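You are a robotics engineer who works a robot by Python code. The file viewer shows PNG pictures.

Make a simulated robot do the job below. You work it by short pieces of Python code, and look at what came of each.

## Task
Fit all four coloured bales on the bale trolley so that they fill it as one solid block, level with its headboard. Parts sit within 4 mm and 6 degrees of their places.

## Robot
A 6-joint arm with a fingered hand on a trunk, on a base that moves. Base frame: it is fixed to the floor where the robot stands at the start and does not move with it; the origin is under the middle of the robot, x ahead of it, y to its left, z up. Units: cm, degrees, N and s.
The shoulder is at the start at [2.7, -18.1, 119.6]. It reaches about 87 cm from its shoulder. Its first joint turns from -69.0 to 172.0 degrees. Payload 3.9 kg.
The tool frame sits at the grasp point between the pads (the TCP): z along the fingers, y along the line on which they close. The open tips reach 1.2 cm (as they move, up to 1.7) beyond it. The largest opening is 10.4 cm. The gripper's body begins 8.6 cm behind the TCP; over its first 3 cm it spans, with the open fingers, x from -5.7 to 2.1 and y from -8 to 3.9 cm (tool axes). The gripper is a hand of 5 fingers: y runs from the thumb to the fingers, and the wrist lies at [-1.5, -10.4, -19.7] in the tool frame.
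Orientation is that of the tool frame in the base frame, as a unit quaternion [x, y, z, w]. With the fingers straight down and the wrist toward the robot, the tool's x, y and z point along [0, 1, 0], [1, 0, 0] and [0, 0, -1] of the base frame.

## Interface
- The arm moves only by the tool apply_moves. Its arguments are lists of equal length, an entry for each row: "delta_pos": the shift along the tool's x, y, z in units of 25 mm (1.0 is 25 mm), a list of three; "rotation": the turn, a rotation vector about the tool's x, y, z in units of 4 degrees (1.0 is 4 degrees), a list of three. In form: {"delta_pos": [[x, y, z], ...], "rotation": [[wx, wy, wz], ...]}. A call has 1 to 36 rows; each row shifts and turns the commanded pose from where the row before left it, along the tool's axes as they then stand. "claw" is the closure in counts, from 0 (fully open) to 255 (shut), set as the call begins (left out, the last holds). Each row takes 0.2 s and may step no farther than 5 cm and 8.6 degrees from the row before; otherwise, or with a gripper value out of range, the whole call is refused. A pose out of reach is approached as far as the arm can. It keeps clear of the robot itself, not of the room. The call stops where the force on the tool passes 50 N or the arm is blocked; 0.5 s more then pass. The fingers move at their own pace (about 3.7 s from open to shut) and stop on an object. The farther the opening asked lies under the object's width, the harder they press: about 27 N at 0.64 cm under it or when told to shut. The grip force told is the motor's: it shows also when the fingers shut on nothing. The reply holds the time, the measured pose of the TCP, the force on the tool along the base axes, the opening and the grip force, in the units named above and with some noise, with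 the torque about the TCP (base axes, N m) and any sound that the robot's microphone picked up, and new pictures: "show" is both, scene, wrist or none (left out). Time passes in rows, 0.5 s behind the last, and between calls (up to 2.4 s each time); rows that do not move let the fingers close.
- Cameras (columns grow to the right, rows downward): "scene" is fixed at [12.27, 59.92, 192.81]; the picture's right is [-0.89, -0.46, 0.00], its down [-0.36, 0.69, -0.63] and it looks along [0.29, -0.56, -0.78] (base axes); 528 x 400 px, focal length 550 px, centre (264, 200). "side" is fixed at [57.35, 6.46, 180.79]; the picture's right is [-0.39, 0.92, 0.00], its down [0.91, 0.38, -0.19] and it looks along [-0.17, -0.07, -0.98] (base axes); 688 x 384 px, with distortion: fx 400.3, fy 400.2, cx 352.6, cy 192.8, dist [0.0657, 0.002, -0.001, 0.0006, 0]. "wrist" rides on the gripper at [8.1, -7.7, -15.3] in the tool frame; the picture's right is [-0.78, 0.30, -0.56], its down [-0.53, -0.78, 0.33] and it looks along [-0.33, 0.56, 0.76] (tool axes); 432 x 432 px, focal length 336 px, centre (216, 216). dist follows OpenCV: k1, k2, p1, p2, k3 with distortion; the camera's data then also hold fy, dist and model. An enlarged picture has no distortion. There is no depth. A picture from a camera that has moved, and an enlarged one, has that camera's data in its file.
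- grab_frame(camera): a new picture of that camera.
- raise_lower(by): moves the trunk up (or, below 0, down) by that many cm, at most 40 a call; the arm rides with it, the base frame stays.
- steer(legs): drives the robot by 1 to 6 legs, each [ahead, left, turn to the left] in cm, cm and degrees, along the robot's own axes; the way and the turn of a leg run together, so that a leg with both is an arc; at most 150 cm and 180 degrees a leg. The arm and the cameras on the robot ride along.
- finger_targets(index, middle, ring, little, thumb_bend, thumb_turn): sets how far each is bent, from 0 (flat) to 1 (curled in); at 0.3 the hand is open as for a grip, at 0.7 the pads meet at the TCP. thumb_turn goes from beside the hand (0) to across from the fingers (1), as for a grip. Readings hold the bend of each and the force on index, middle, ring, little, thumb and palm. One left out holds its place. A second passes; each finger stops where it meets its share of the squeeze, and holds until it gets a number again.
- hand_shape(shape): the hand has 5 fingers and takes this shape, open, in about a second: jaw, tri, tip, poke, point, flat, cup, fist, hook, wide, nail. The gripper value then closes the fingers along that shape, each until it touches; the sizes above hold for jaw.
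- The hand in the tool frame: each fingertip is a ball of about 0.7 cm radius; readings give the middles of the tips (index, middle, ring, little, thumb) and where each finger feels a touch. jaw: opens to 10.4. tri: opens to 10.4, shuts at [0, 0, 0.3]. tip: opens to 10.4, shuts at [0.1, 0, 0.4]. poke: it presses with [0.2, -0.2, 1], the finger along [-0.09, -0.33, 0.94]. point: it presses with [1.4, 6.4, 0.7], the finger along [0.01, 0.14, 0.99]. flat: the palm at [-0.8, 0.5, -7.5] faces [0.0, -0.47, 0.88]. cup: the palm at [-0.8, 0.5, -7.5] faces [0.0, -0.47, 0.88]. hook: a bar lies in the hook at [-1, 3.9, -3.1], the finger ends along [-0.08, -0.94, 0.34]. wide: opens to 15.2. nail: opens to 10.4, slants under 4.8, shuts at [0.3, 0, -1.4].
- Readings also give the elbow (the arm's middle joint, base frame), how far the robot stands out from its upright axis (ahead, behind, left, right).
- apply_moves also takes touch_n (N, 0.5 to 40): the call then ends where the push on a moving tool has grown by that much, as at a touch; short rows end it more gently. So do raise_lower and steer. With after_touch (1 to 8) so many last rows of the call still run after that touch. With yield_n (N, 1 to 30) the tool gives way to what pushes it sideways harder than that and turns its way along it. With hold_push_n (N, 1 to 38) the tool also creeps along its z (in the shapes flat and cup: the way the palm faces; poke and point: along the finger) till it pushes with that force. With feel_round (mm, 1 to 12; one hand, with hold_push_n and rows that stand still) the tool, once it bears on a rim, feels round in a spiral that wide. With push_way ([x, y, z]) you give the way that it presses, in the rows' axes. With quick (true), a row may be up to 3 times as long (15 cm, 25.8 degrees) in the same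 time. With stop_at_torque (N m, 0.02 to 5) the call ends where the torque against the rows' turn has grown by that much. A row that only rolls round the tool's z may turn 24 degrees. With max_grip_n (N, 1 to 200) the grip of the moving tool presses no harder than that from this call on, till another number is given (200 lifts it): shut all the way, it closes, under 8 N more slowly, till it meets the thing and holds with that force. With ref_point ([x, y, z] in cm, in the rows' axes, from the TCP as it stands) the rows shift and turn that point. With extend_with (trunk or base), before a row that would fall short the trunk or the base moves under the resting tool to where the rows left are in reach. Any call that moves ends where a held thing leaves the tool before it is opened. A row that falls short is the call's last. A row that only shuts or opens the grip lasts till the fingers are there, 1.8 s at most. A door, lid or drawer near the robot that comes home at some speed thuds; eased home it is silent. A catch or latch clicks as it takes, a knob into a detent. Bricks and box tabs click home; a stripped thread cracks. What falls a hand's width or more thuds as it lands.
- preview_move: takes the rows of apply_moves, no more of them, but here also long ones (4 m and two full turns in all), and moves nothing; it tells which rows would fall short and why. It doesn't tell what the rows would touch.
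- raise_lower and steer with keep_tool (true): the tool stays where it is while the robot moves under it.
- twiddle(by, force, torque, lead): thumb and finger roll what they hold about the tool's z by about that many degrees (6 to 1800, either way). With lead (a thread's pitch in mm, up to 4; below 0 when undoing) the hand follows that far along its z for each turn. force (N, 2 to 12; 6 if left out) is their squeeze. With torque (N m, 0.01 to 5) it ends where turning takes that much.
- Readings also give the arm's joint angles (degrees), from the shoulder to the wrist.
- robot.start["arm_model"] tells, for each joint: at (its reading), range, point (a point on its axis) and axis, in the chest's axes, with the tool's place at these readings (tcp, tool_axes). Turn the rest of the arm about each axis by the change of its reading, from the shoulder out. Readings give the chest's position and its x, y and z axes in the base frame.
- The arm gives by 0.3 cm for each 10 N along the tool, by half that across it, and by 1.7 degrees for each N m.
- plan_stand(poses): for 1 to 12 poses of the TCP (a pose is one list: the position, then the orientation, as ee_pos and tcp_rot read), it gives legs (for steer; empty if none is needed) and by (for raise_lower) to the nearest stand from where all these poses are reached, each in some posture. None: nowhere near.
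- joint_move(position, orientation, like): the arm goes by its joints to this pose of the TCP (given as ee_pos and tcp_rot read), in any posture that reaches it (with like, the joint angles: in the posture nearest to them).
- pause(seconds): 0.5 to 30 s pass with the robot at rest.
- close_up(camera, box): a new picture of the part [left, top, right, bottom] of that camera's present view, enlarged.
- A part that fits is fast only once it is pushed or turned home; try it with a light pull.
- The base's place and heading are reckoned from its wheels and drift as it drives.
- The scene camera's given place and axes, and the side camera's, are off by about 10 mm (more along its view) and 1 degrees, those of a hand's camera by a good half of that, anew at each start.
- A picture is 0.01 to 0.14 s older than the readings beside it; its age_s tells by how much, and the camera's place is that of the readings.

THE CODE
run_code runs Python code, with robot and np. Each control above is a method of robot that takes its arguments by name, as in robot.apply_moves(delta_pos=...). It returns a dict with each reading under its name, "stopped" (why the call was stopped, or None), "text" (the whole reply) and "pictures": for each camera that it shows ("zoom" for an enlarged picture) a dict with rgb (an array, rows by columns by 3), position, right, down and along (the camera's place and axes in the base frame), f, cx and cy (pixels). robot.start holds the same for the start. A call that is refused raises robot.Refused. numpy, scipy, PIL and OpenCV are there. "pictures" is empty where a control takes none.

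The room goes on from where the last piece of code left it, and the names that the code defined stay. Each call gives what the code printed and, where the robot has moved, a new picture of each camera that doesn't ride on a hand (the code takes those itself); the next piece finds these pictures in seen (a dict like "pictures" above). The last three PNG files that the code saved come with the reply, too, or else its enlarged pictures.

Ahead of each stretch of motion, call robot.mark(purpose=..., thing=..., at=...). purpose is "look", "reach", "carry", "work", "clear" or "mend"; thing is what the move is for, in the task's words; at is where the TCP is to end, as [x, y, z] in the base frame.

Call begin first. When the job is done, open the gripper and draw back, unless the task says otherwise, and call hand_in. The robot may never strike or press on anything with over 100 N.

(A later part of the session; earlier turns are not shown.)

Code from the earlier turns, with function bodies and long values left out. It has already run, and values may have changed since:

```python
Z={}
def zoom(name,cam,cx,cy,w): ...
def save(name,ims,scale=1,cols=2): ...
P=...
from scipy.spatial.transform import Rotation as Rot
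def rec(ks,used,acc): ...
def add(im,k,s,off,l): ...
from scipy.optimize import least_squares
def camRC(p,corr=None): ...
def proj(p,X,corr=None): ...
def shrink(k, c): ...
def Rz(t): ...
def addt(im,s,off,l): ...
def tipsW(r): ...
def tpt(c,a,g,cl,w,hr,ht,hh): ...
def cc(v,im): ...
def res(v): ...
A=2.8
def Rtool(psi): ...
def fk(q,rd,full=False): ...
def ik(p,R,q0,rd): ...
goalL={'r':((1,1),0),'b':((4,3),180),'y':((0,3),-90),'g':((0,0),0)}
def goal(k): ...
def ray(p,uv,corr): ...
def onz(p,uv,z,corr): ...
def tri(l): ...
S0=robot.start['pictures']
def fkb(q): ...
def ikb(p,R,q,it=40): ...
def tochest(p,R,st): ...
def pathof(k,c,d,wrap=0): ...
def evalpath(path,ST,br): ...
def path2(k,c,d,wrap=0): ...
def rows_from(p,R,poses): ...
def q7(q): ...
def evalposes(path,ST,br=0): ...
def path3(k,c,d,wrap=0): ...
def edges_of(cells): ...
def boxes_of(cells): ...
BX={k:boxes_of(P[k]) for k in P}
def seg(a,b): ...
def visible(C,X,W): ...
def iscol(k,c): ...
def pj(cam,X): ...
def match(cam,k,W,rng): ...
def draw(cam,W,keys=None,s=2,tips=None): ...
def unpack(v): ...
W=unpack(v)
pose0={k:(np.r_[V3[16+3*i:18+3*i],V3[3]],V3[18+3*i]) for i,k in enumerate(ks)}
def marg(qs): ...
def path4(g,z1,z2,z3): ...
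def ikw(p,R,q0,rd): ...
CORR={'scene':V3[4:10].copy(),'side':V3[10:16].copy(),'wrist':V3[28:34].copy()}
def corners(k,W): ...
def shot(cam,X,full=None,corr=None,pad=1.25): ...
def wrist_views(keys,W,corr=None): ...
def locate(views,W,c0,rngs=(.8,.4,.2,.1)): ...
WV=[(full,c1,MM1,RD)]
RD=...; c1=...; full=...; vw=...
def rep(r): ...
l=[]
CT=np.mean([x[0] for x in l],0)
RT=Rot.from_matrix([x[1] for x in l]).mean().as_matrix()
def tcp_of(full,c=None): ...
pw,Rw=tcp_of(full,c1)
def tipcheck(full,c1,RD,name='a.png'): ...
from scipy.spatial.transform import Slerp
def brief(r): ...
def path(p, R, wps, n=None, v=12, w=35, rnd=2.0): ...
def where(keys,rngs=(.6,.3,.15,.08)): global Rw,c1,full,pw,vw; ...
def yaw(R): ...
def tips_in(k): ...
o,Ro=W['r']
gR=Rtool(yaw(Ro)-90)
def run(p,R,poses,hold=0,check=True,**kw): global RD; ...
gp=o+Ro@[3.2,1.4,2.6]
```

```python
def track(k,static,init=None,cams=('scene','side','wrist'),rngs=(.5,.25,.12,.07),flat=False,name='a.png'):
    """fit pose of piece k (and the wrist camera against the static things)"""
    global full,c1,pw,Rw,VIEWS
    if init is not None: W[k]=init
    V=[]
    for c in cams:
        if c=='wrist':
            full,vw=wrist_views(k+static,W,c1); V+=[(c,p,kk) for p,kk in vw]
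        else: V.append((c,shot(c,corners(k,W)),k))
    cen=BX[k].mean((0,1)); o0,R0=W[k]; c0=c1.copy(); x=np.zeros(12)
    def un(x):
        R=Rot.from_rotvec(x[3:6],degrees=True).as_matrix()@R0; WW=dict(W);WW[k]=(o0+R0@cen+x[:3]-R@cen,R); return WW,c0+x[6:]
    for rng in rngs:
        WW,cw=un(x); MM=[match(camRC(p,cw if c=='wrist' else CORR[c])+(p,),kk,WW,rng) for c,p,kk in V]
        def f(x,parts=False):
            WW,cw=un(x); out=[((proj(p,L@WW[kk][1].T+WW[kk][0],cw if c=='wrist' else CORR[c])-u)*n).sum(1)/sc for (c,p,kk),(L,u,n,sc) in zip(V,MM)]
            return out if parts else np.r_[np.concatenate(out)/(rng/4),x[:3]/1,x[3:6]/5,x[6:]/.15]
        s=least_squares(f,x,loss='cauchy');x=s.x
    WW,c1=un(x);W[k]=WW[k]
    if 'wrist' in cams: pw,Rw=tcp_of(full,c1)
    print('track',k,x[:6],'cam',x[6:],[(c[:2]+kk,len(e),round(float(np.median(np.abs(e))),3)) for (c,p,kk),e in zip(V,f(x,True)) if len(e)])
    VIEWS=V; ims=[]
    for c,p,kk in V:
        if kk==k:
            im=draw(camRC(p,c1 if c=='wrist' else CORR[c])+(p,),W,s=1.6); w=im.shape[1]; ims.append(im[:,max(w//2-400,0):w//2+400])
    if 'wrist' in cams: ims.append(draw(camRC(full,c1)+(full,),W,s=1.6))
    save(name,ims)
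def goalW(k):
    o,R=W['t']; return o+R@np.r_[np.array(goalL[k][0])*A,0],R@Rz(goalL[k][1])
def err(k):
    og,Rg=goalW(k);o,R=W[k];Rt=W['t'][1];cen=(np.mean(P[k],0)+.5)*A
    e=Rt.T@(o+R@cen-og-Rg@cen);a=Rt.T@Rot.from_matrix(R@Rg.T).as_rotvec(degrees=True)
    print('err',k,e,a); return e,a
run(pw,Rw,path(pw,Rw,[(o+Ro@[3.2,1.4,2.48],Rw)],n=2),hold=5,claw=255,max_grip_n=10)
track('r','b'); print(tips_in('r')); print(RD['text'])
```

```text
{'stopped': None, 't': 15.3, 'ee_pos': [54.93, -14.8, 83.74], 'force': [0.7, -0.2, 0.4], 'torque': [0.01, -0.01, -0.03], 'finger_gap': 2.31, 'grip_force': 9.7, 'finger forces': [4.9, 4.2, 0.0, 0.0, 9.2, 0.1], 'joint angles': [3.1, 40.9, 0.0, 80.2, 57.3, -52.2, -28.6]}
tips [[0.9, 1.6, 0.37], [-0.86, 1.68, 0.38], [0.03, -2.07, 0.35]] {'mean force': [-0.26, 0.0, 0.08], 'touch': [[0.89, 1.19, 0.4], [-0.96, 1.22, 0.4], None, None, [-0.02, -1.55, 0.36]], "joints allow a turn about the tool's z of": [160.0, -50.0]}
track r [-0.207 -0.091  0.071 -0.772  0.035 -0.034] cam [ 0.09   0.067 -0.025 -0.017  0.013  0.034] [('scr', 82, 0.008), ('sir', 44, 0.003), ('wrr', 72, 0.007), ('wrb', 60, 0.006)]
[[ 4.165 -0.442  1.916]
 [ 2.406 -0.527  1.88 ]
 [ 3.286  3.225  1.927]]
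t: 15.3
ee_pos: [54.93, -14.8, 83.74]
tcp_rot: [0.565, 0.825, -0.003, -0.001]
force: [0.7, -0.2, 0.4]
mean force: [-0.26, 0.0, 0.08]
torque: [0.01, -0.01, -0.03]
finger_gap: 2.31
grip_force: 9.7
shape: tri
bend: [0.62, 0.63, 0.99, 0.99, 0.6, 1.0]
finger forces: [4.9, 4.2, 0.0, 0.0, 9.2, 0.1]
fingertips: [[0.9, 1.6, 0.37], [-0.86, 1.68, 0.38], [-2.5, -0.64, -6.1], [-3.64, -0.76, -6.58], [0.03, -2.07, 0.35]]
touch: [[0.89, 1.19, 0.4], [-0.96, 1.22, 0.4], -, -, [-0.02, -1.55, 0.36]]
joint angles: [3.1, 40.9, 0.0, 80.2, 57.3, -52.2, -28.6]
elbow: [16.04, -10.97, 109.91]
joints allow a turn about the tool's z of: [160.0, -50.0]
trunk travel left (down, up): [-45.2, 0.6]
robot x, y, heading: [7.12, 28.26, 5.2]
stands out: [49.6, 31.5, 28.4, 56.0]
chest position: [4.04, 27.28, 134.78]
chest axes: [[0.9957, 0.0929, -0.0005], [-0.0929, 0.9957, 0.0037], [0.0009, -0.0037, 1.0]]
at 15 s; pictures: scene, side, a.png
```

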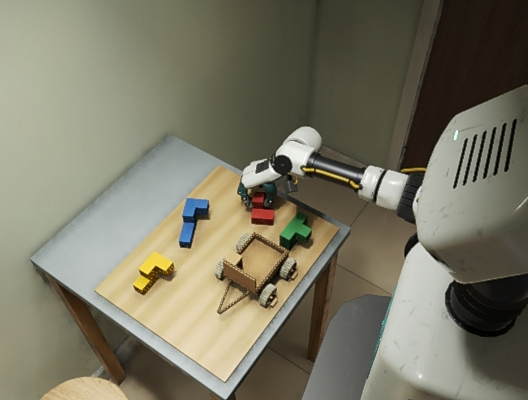

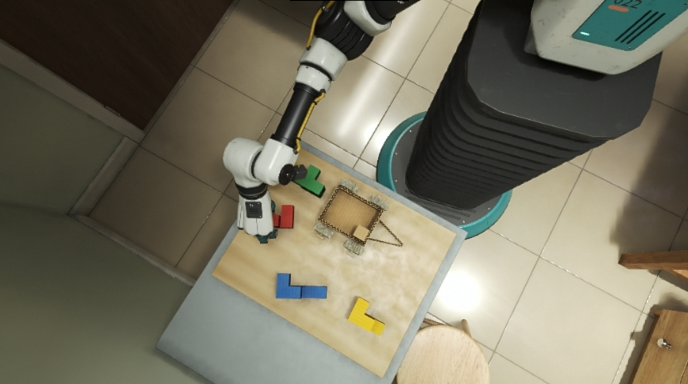

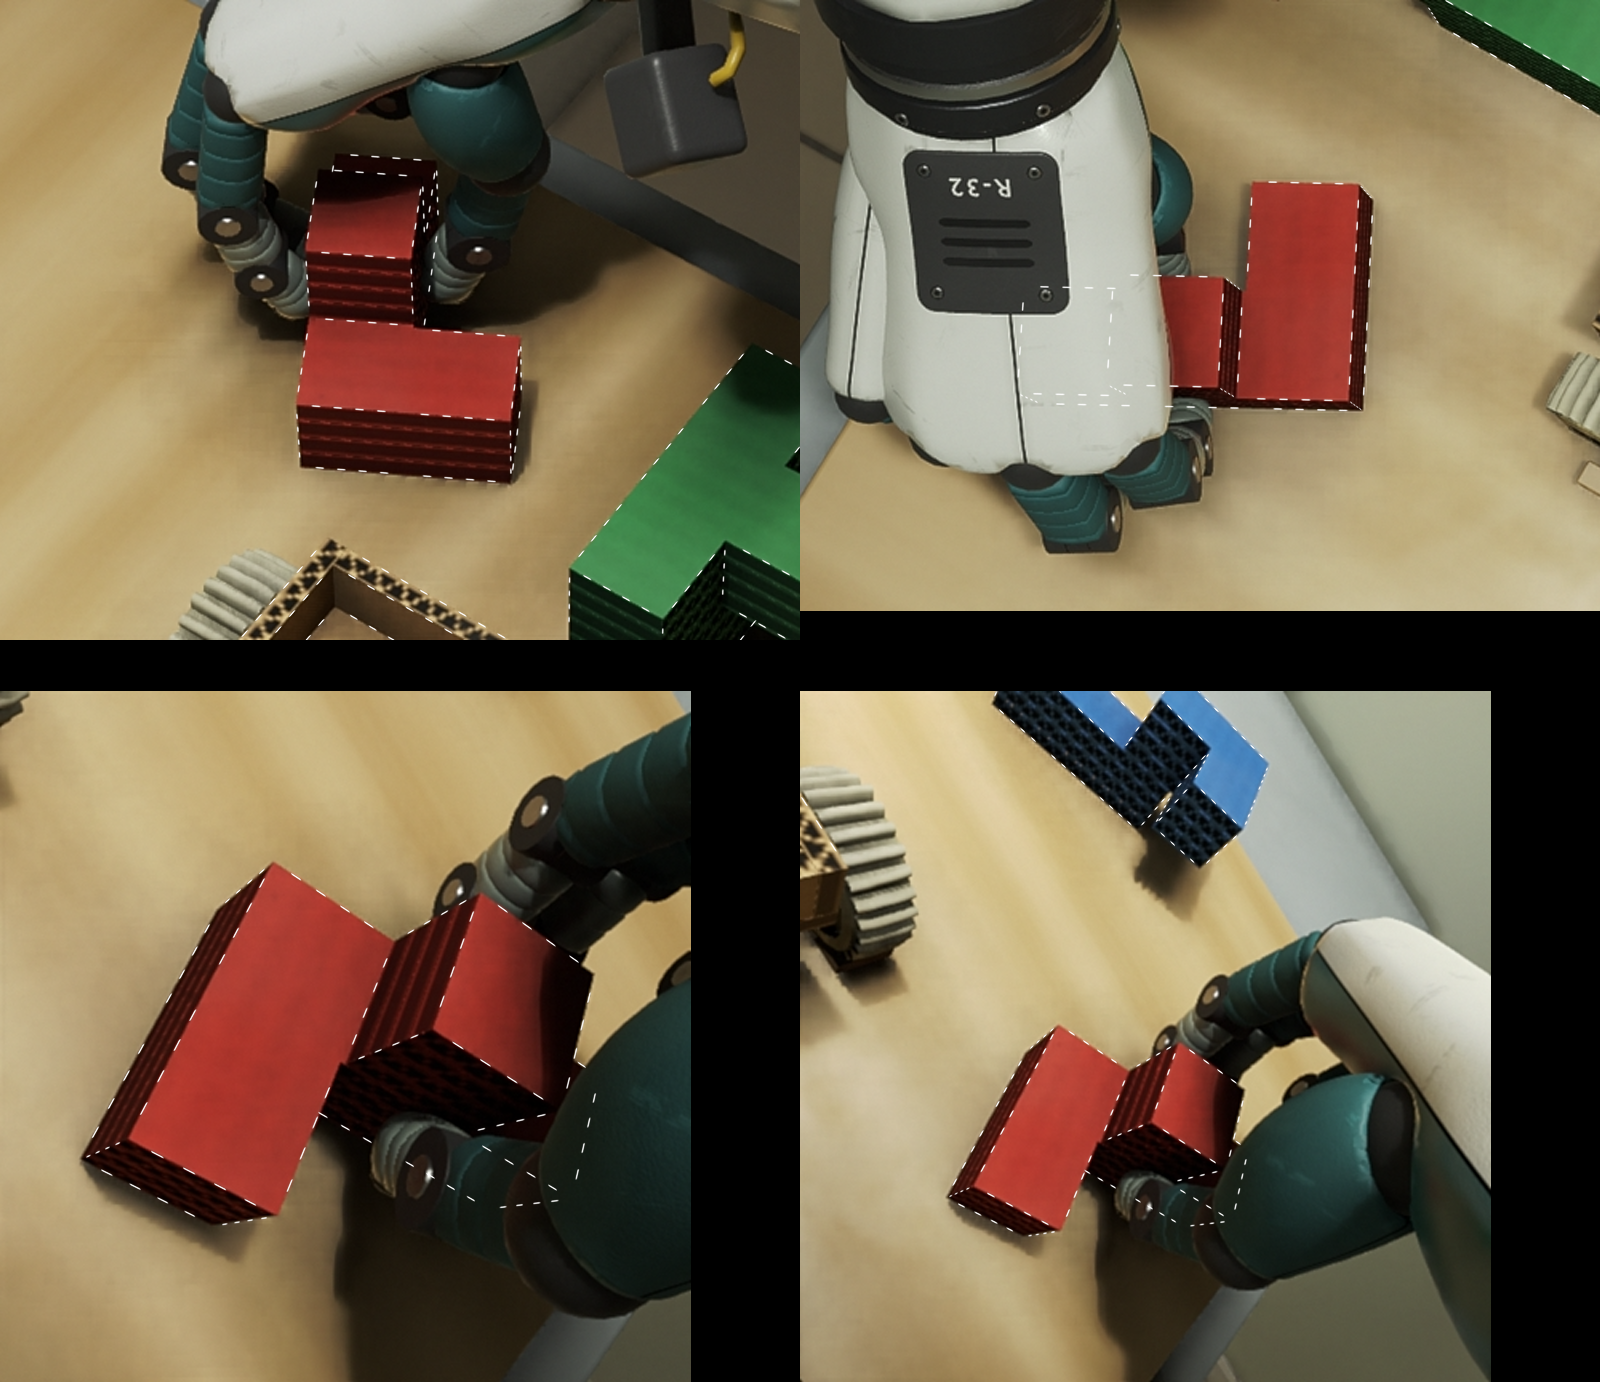

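```python
def hold_rel(k): o,R=W[k]; return Rw.T@(o-pw),Rw.T@R
def tool_for(k,d=(0,0,0),H=None):
    ho,hR=H or hold_rel(k); og,Rg=goalW(k); R=Rg@hR.T; return og+W['t'][1]@np.array(d,float)-R@ho,R
def predict(H):
    f_=robot.grab_frame(camera='wrist')['pictures']['wrist']; p,R=tcp_of(f_,c1); return p+R@H[0],R@H[1]
H=hold_rel('r')
robot.mark(purpose='carry',thing='red bale',at=tool_for('r')[0].tolist())
wps=[(pw+[0,0,7.6],Rw),tool_for('r',(-4.5,.6,3.3)),tool_for('r',(-.5,.45,2.4))]
run(pw,Rw,path(pw,Rw,wps),hold=1)
track('r','t',predict(H)); err('r'); print(hold_rel('r')[0]-H[0],pw-wps[-1][0])
```

```text
{'stopped': 'stopped in row 8: the held thing left the tool; the commanded pose is now the measured one', 't': 17.3, 'ee_pos': [50.18, -8.44, 91.31], 'force': [-0.2, 0.4, -0.5], 'torque': [0.02, -0.01, -0.02], 'finger_gap': 0.32, 'grip_force': 0.1, 'finger forces': [0.0, 0.1, 0.0, 0.0, 0.0, 0.1], 'joint angles': [-14.9, 46.4, 0.0, 111.7, 34.3, -54.6, 16.7]}
tips [[0.97, 0.84, 0.45], [-0.88, 0.8, 0.34], [0.04, -1.03, 0.31]] {"joints allow a turn about the tool's z of": [120.0, -100.0], 'stopped in row 8': 'the held thing left the tool; the commanded pose is now the measured one'}
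track r [ 0.299  0.407  0.222 -0.163 -0.993 -4.293] cam [ 0.043 -0.351  0.092  0.405  0.158  0.129] [('scr', 11, 0.021), ('wrr', 4, 0.006), ('wrt', 86, 0.011)]
err r [-10.663  -4.866   3.786] [-1.206  0.77  10.311]
[ 0.139 -0.183 -0.258] [  4.255 -10.846   1.205]
at 17 s; pictures: scene, side, a.png
```

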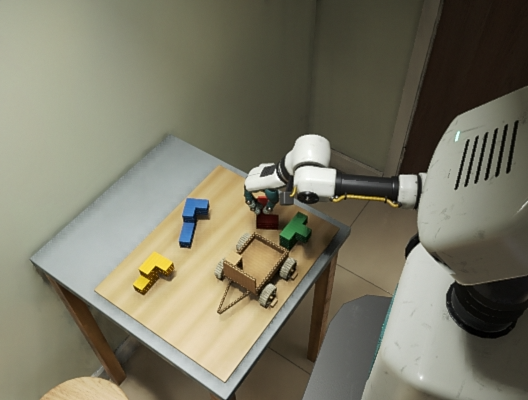

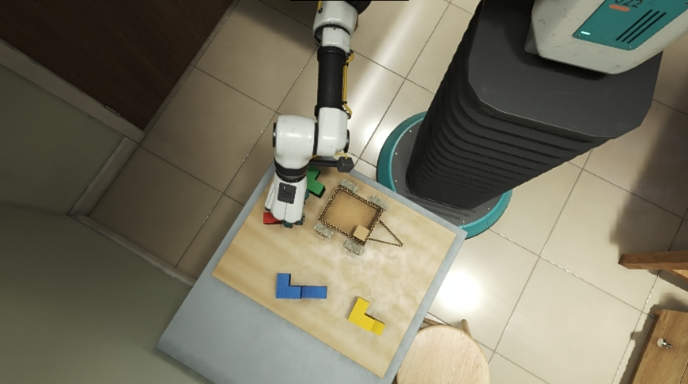

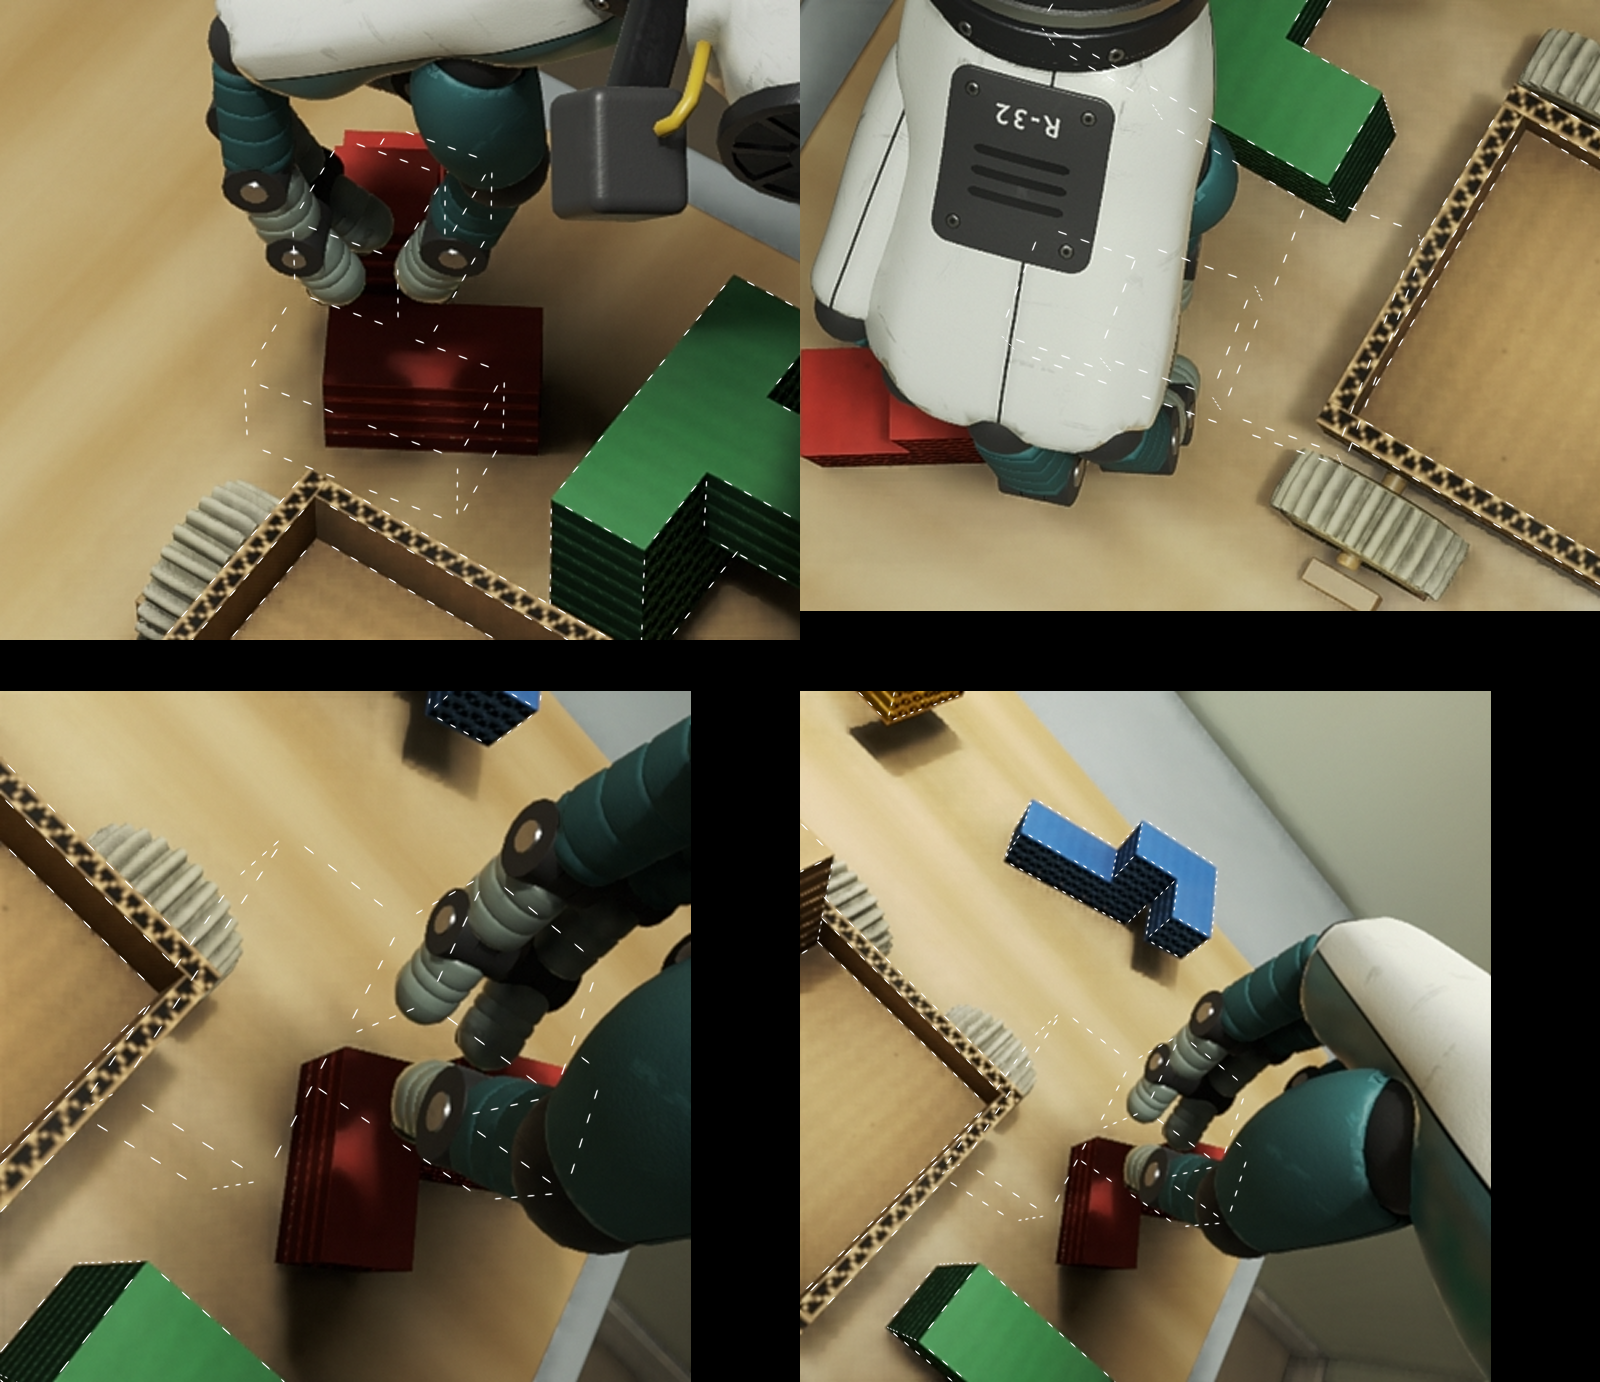

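```python
print(RD['text'])
where('bgt')
zoom('sc_r2','scene',264,212,88); zoom('si_r2','side',277,218,115)
save('b.png',[Z['sc_r2']['rgb'],Z['si_r2']['rgb']],2,cols=1)
# coarse search by edge matches
best=[]
cams_=[camRC(Z['sc_r2'],CORR['scene'])+(Z['sc_r2'],),camRC(Z['si_r2'],CORR['side'])+(Z['si_r2'],)]
for dx in np.arange(-2.4,.5,.3):
  for dy in np.arange(0,3,.3):
    for dt in (-6,-3,0):
        WW=dict(W);WW['r']=(pose0['r'][0]+[dx,dy,0],Rz(pose0['r'][1]+dt))
        best.append((sum(len(match(c,'r',WW,.15)[0]) for c in cams_),dx,dy,dt))
best.sort(reverse=True);print(best[:4]);_,dx,dy,dt=best[0]
track('r','bgt',(pose0['r'][0]+[dx,dy,0],Rz(pose0['r'][1]+dt)))
print(W['r'][0],yaw(W['r'][1]),pose0['r'])
```

```text
t: 17.3
ee_pos: [50.18, -8.44, 91.31]
tcp_rot: [0.66, 0.752, 0.001, 0.0]
force: [-0.2, 0.4, -0.5]
torque: [0.02, -0.01, -0.02]
finger_gap: 0.32
grip_force: 0.1
shape: tri
bend: [0.69, 0.69, 0.95, 0.96, 0.68, 1.0]
finger forces: [0.0, 0.1, 0.0, 0.0, 0.0, 0.1]
fingertips: [[0.97, 0.84, 0.45], [-0.88, 0.8, 0.34], [-2.56, -0.69, -5.58], [-3.56, -0.85, -6.22], [0.04, -1.03, 0.31]]
joint angles: [-14.9, 46.4, 0.0, 111.7, 34.3, -54.6, 16.7]
elbow: [8.91, -14.09, 111.73]
joints allow a turn about the tool's z of: [120.0, -100.0]
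trunk travel left (down, up): [-45.1, 0.6]
robot x, y, heading: [7.12, 28.26, 5.2]
stands out: [44.7, 31.5, 28.4, 50.1]
chest position: [3.85, 27.23, 134.77]
chest axes: [[0.9957, 0.0929, 0.0002], [-0.0929, 0.9957, 0.0032], [0.0001, -0.0032, 1.0]]
stopped in row 8: the held thing left the tool; the commanded pose is now the measured one
locate [-0.122  0.497  0.455 -0.514  0.305  0.29 ] 220 0.009779677885823509
tcp [50.334 -8.926 91.366] off [ 0.085 -0.489  0.021] [ 0.258  0.076 -0.016]
[(56, np.float64(-1.8000000000000003), np.float64(0.6), 0), (48, np.float64(-1.5000000000000004), np.float64(0.8999999999999999), 0), (44, np.float64(-1.5000000000000004), np.float64(0.3), 0), (43, np.float64(-1.2000000000000006), np.float64(0.8999999999999999), 0)]
track r [ 0.065  0.13  -0.001 -0.557 -0.172  2.79 ] cam [-0.009 -0.003  0.001  0.002 -0.022  0.021] [('scr', 52, 0.01), ('sir', 21, 0.003), ('wrr', 43, 0.007), ('wrb', 92, 0.007), ('wrg', 34, 0.005), ('wrt', 95, 0.014)]
[ 55.838 -16.971  81.416] 113.89897288467323 (array([ 57.386, -17.857,  81.369]), np.float64(111.10902055553004))
at 17 s; pictures: b.png, a.png
```

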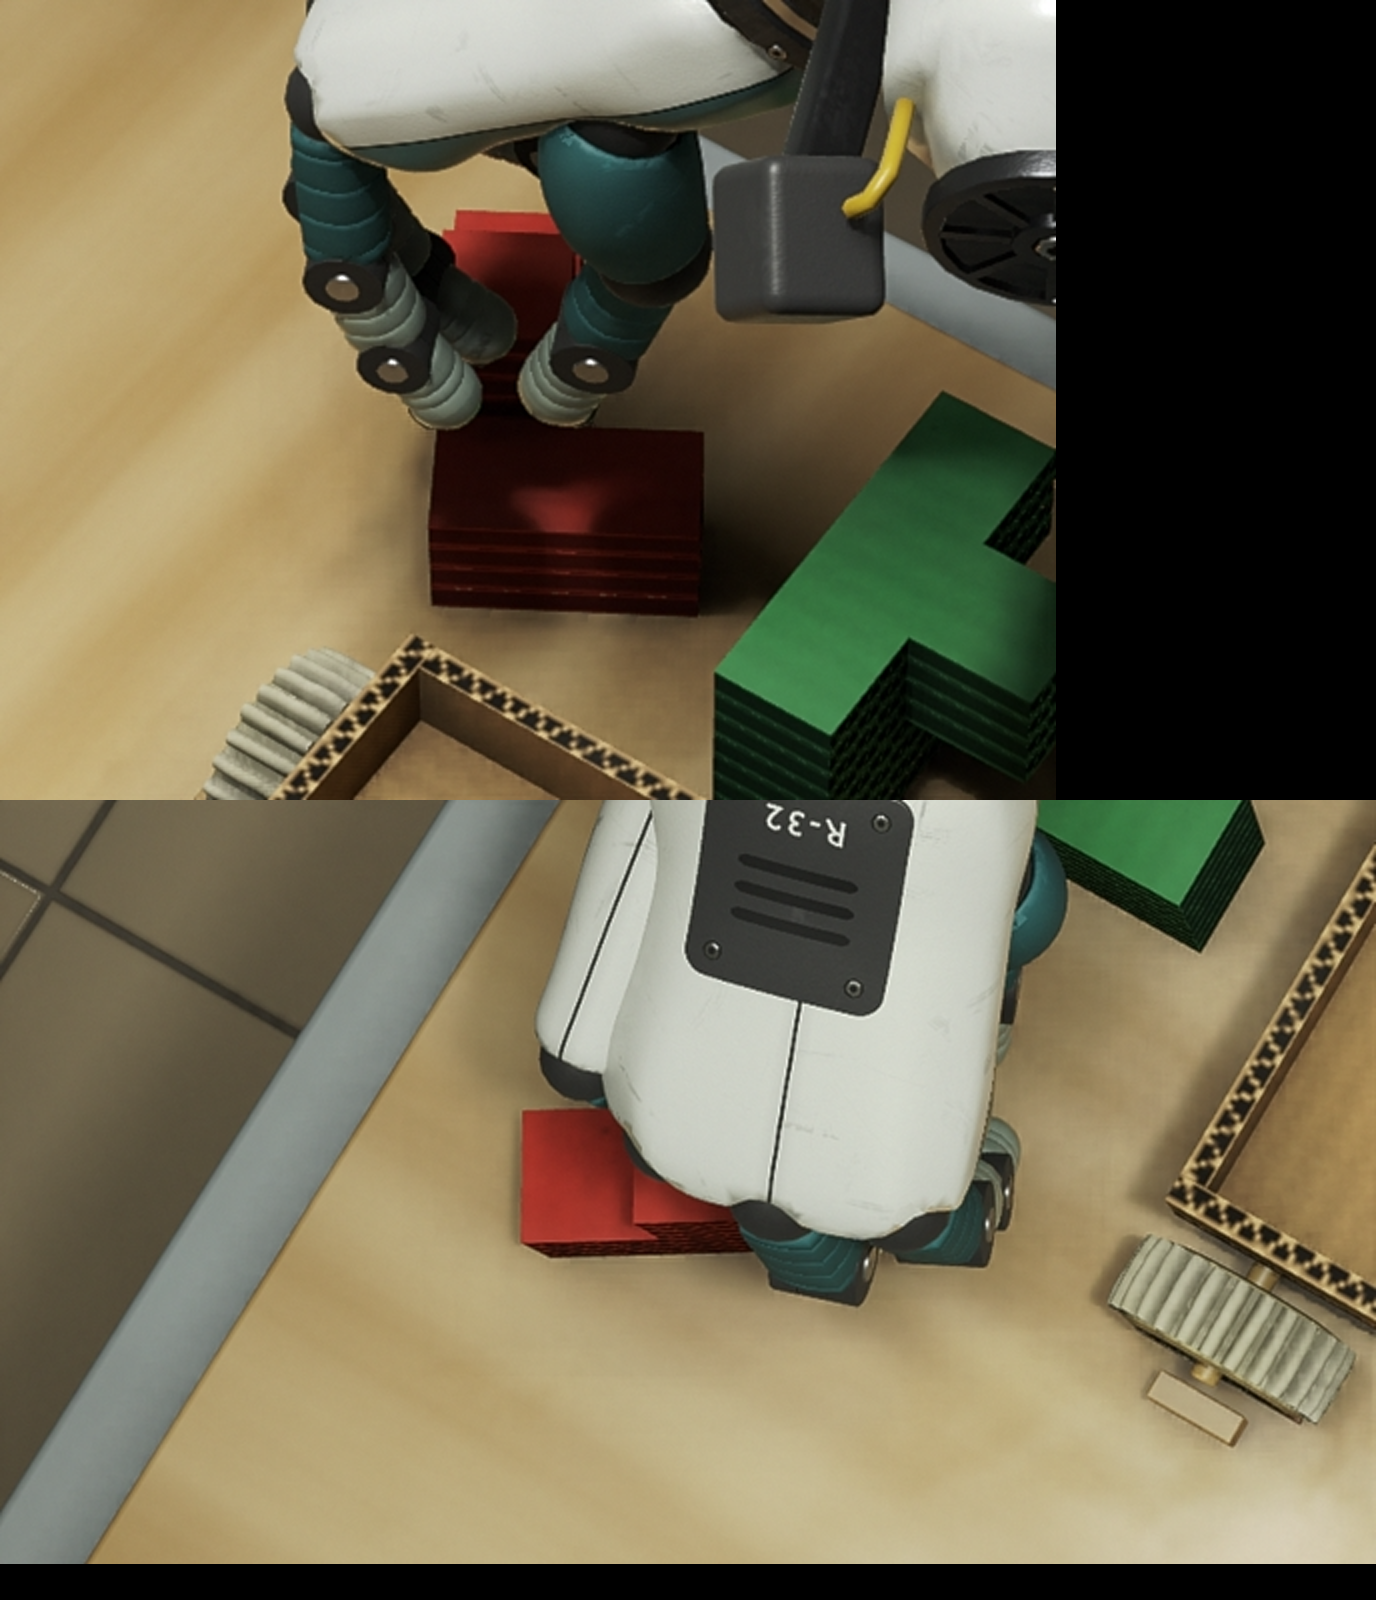

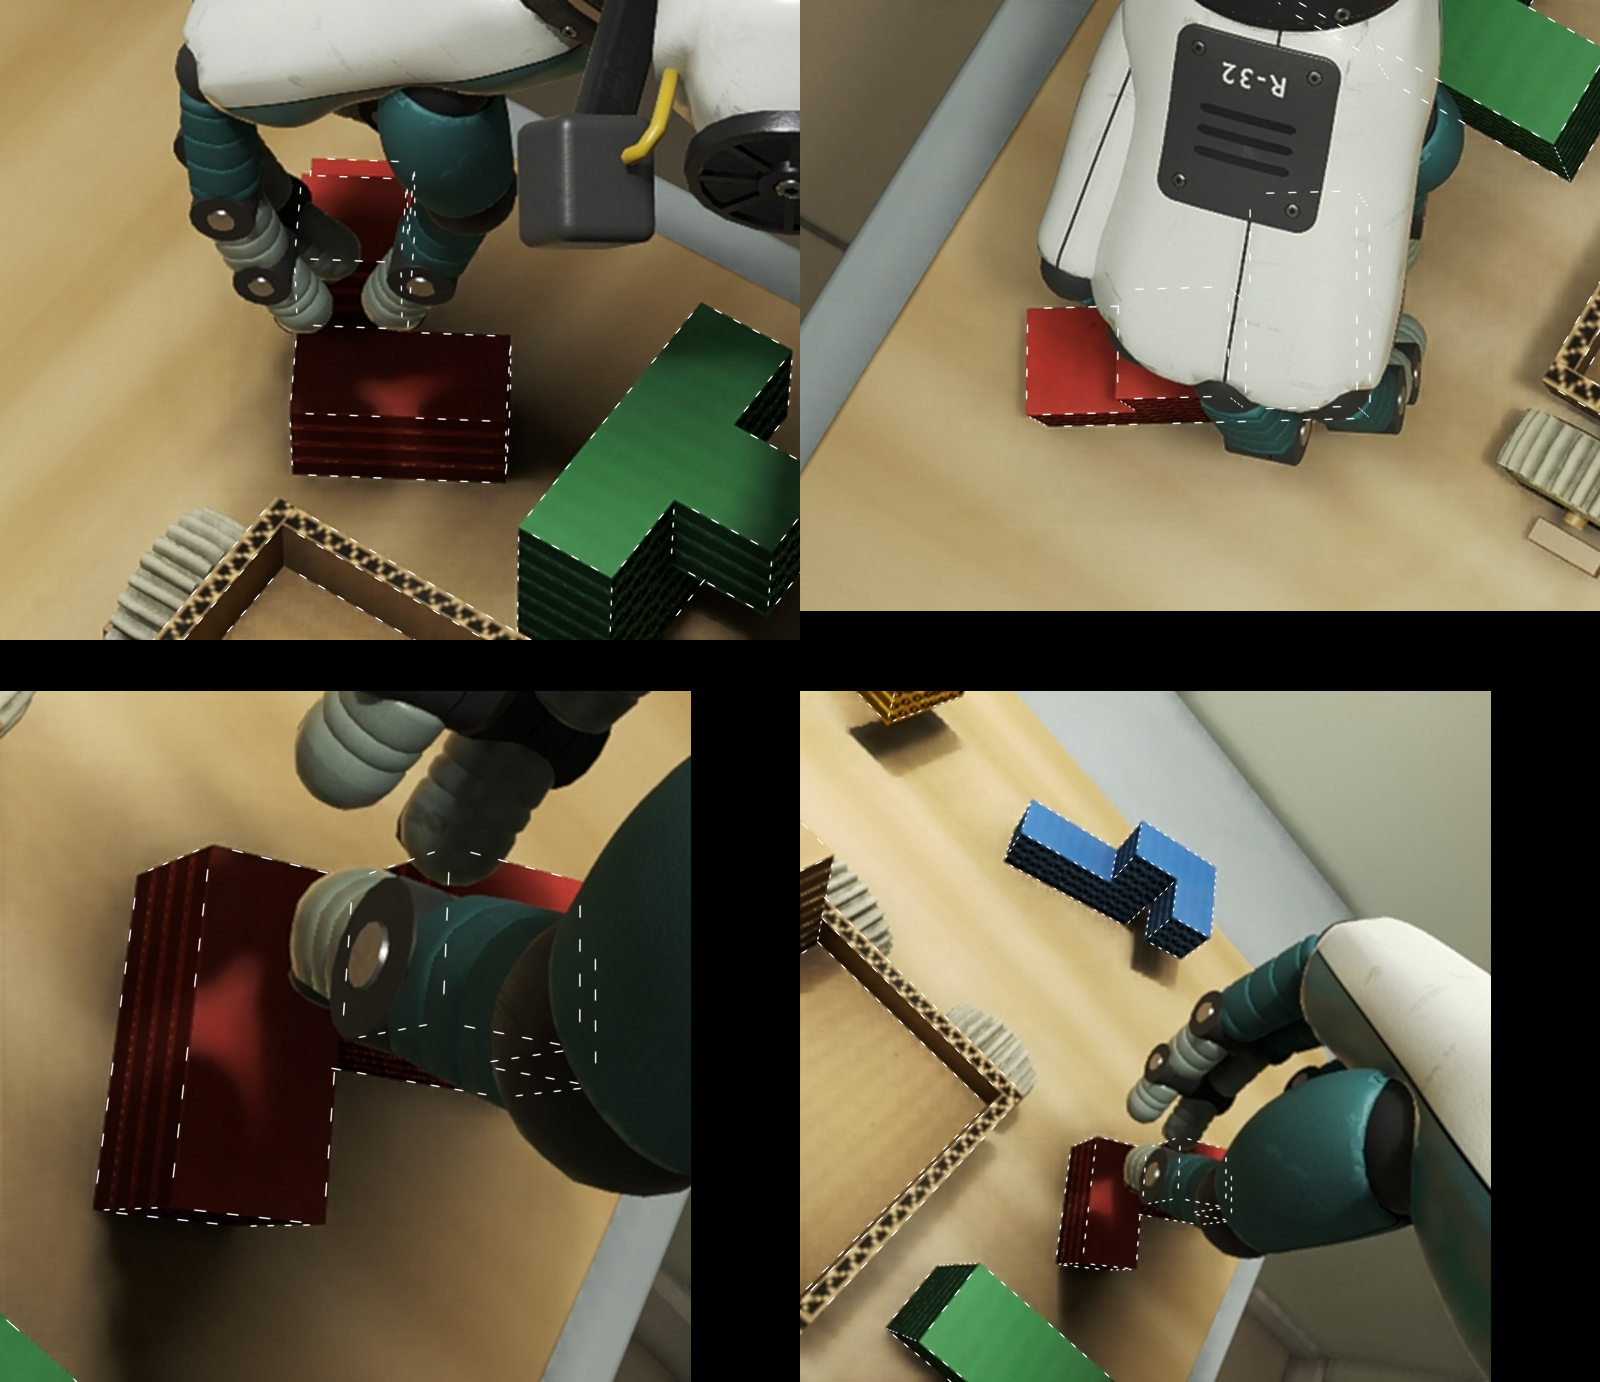

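```python
o,Ro=W['r']; gp=o+Ro@[3.25,1.4,2.4]; gR=Rtool(yaw(Ro)-90); gp=gp+gR[:,1]*.15
robot.mark(purpose='mend',thing='red bale',at=gp.tolist())
run(pw,Rw,path(pw,Rw,[(gp+[0,0,6.3],gR),(gp,gR)],n=13),claw=140)
where('rbt'); print(tips_in('r'),pw-gp)
run(pw,Rw,[],hold=7,claw=201,max_grip_n=5)
track('r','b'); print(tips_in('r'))
```

```text
{'stopped': None, 't': 20.3, 'ee_pos': [53.37, -13.88, 83.84], 'force': [0.1, 0.1, -0.2], 'torque': [0.04, -0.03, 0.0], 'finger_gap': 4.48, 'grip_force': 0.0, 'finger forces': [0.0, 0.0, 0.1, 0.0, 0.0, 0.0], 'joint angles': [-0.8, 42.5, 0.0, 84.3, 59.4, -51.2, -29.1]}
tips [[0.85, 3.01, 0.41], [-0.84, 2.99, 0.4], [0.0, -3.09, 0.25]] {"joints allow a turn about the tool's z of": [180.0, -60.0]}
locate [-0.255  0.575  0.429 -0.624  0.068  0.431] 181 0.01169032589147856
tcp [ 53.475 -14.441  83.834] off [ 0.156 -0.447 -0.002] [ 0.082 -0.099  0.073]
[[ 4.096 -1.874  2.061]
 [ 2.406 -1.853  2.059]
 [ 3.248  4.227  2.185]] [0.104 0.041 0.05 ]
{'stopped': None, 't': 22.7, 'ee_pos': [53.38, -13.89, 83.87], 'force': [-0.1, -0.2, 0.5], 'torque': [0.0, 0.0, -0.04], 'finger_gap': 2.41, 'grip_force': 5.3, 'finger forces': [2.4, 1.4, 0.1, 0.0, 3.9, 0.0], 'joint angles': [-0.8, 42.5, 0.0, 84.4, 59.3, -51.2, -29.0]}
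tips [[0.87, 1.73, 0.35], [-0.93, 1.8, 0.34], [0.09, -2.09, 0.38]] {'mean force': [-0.11, 0.04, 0.17], 'touch': [[0.89, 1.08, 0.43], [-0.96, 1.15, 0.29], None, None, [0.03, -1.51, 0.35]], "joints allow a turn about the tool's z of": [180.0, -60.0]}
track r [ 0.017 -0.034  0.061 -0.011 -0.23   1.453] cam [ 0.084 -0.02  -0.03   0.04   0.179  0.014] [('scr', 87, 0.013), ('sir', 44, 0.004), ('wrr', 71, 0.006), ('wrb', 79, 0.006)]
[[ 4.072 -0.576  2.105]
 [ 2.271 -0.599  2.095]
 [ 3.391  3.263  2.071]]
at 23 s; pictures: scene, side, a.png
```

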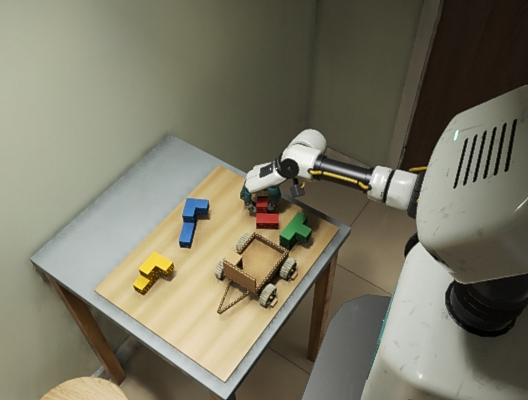

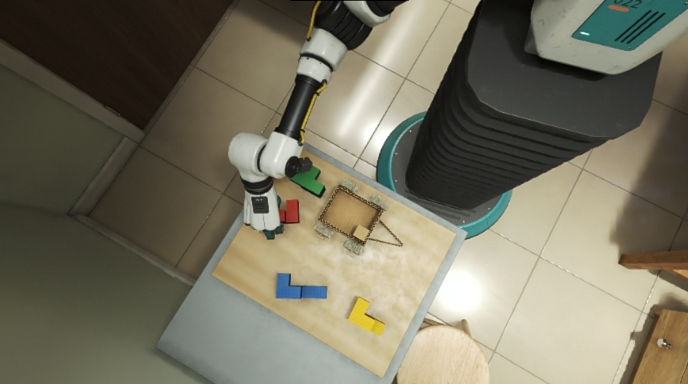

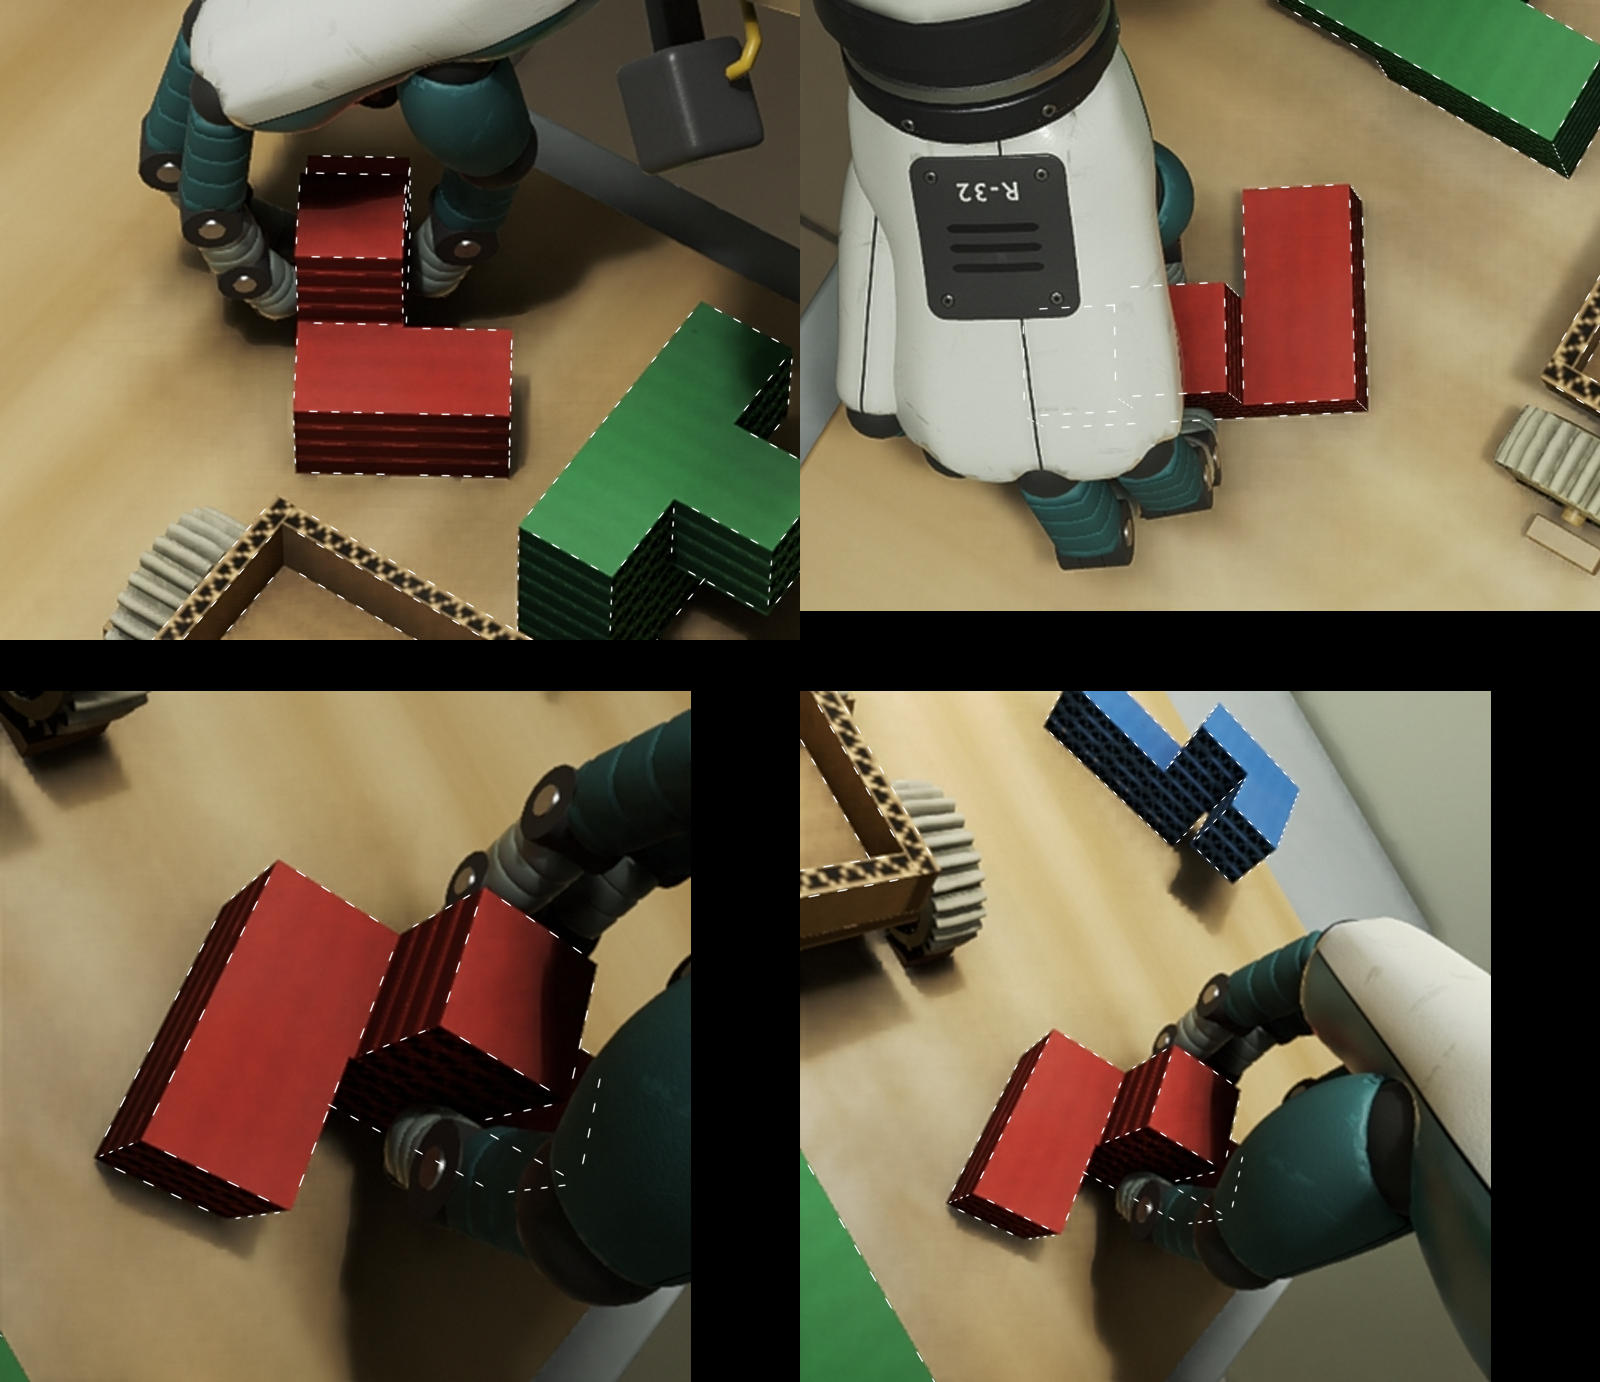

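```python
H=hold_rel('r')
def slip(k,H):
    H2=hold_rel(k); g=-H[1].T@H[0]
    print('slip (tool frame)',H2[0]+H2[1]@g,Rot.from_matrix(H2[1]@H[1].T).as_rotvec(degrees=True))
robot.mark(purpose='carry',thing='red bale',at=tool_for('r')[0].tolist())
run(pw,Rw,path(pw,Rw,[(pw+[0,0,1.0],Rw)],n=3))
track('r','b',predict(H)); print(tips_in('r')); slip('r',H); print(W['r'][0])
```

```text
{'stopped': None, 't': 23.6, 'ee_pos': [53.47, -13.87, 84.78], 'force': [-0.2, 0.3, -0.4], 'torque': [0.03, 0.02, -0.02], 'finger_gap': 2.41, 'grip_force': 5.4, 'finger forces': [2.2, 1.6, 0.1, 0.0, 3.9, 0.0], 'joint angles': [-1.4, 43.6, 0.0, 86.2, 59.3, -51.6, -27.3]}
tips [[0.87, 1.73, 0.35], [-0.93, 1.8, 0.34], [0.09, -2.09, 0.38]] {'touch': [[0.84, 1.13, 0.43], [-0.85, 1.21, 0.34], None, None, [-0.06, -1.52, 0.25]], "joints allow a turn about the tool's z of": [180.0, -60.0]}
track r [ 0.031 -0.024 -0.145 -0.863 -0.688  0.142] cam [-0.025  0.033  0.096 -0.012  0.025 -0.069] [('scr', 88, 0.01), ('sir', 44, 0.003), ('wrr', 66, 0.007), ('wrb', 76, 0.005)]
[[ 4.072 -0.578  2.123]
 [ 2.271 -0.596  2.078]
 [ 3.404  3.263  2.092]]
slip (tool frame) [ 0.001 -0.001  0.009] [-0.261 -1.129 -0.181]
[ 56.049 -16.853  82.51 ]
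at 24 s; pictures: scene, side, a.png
```

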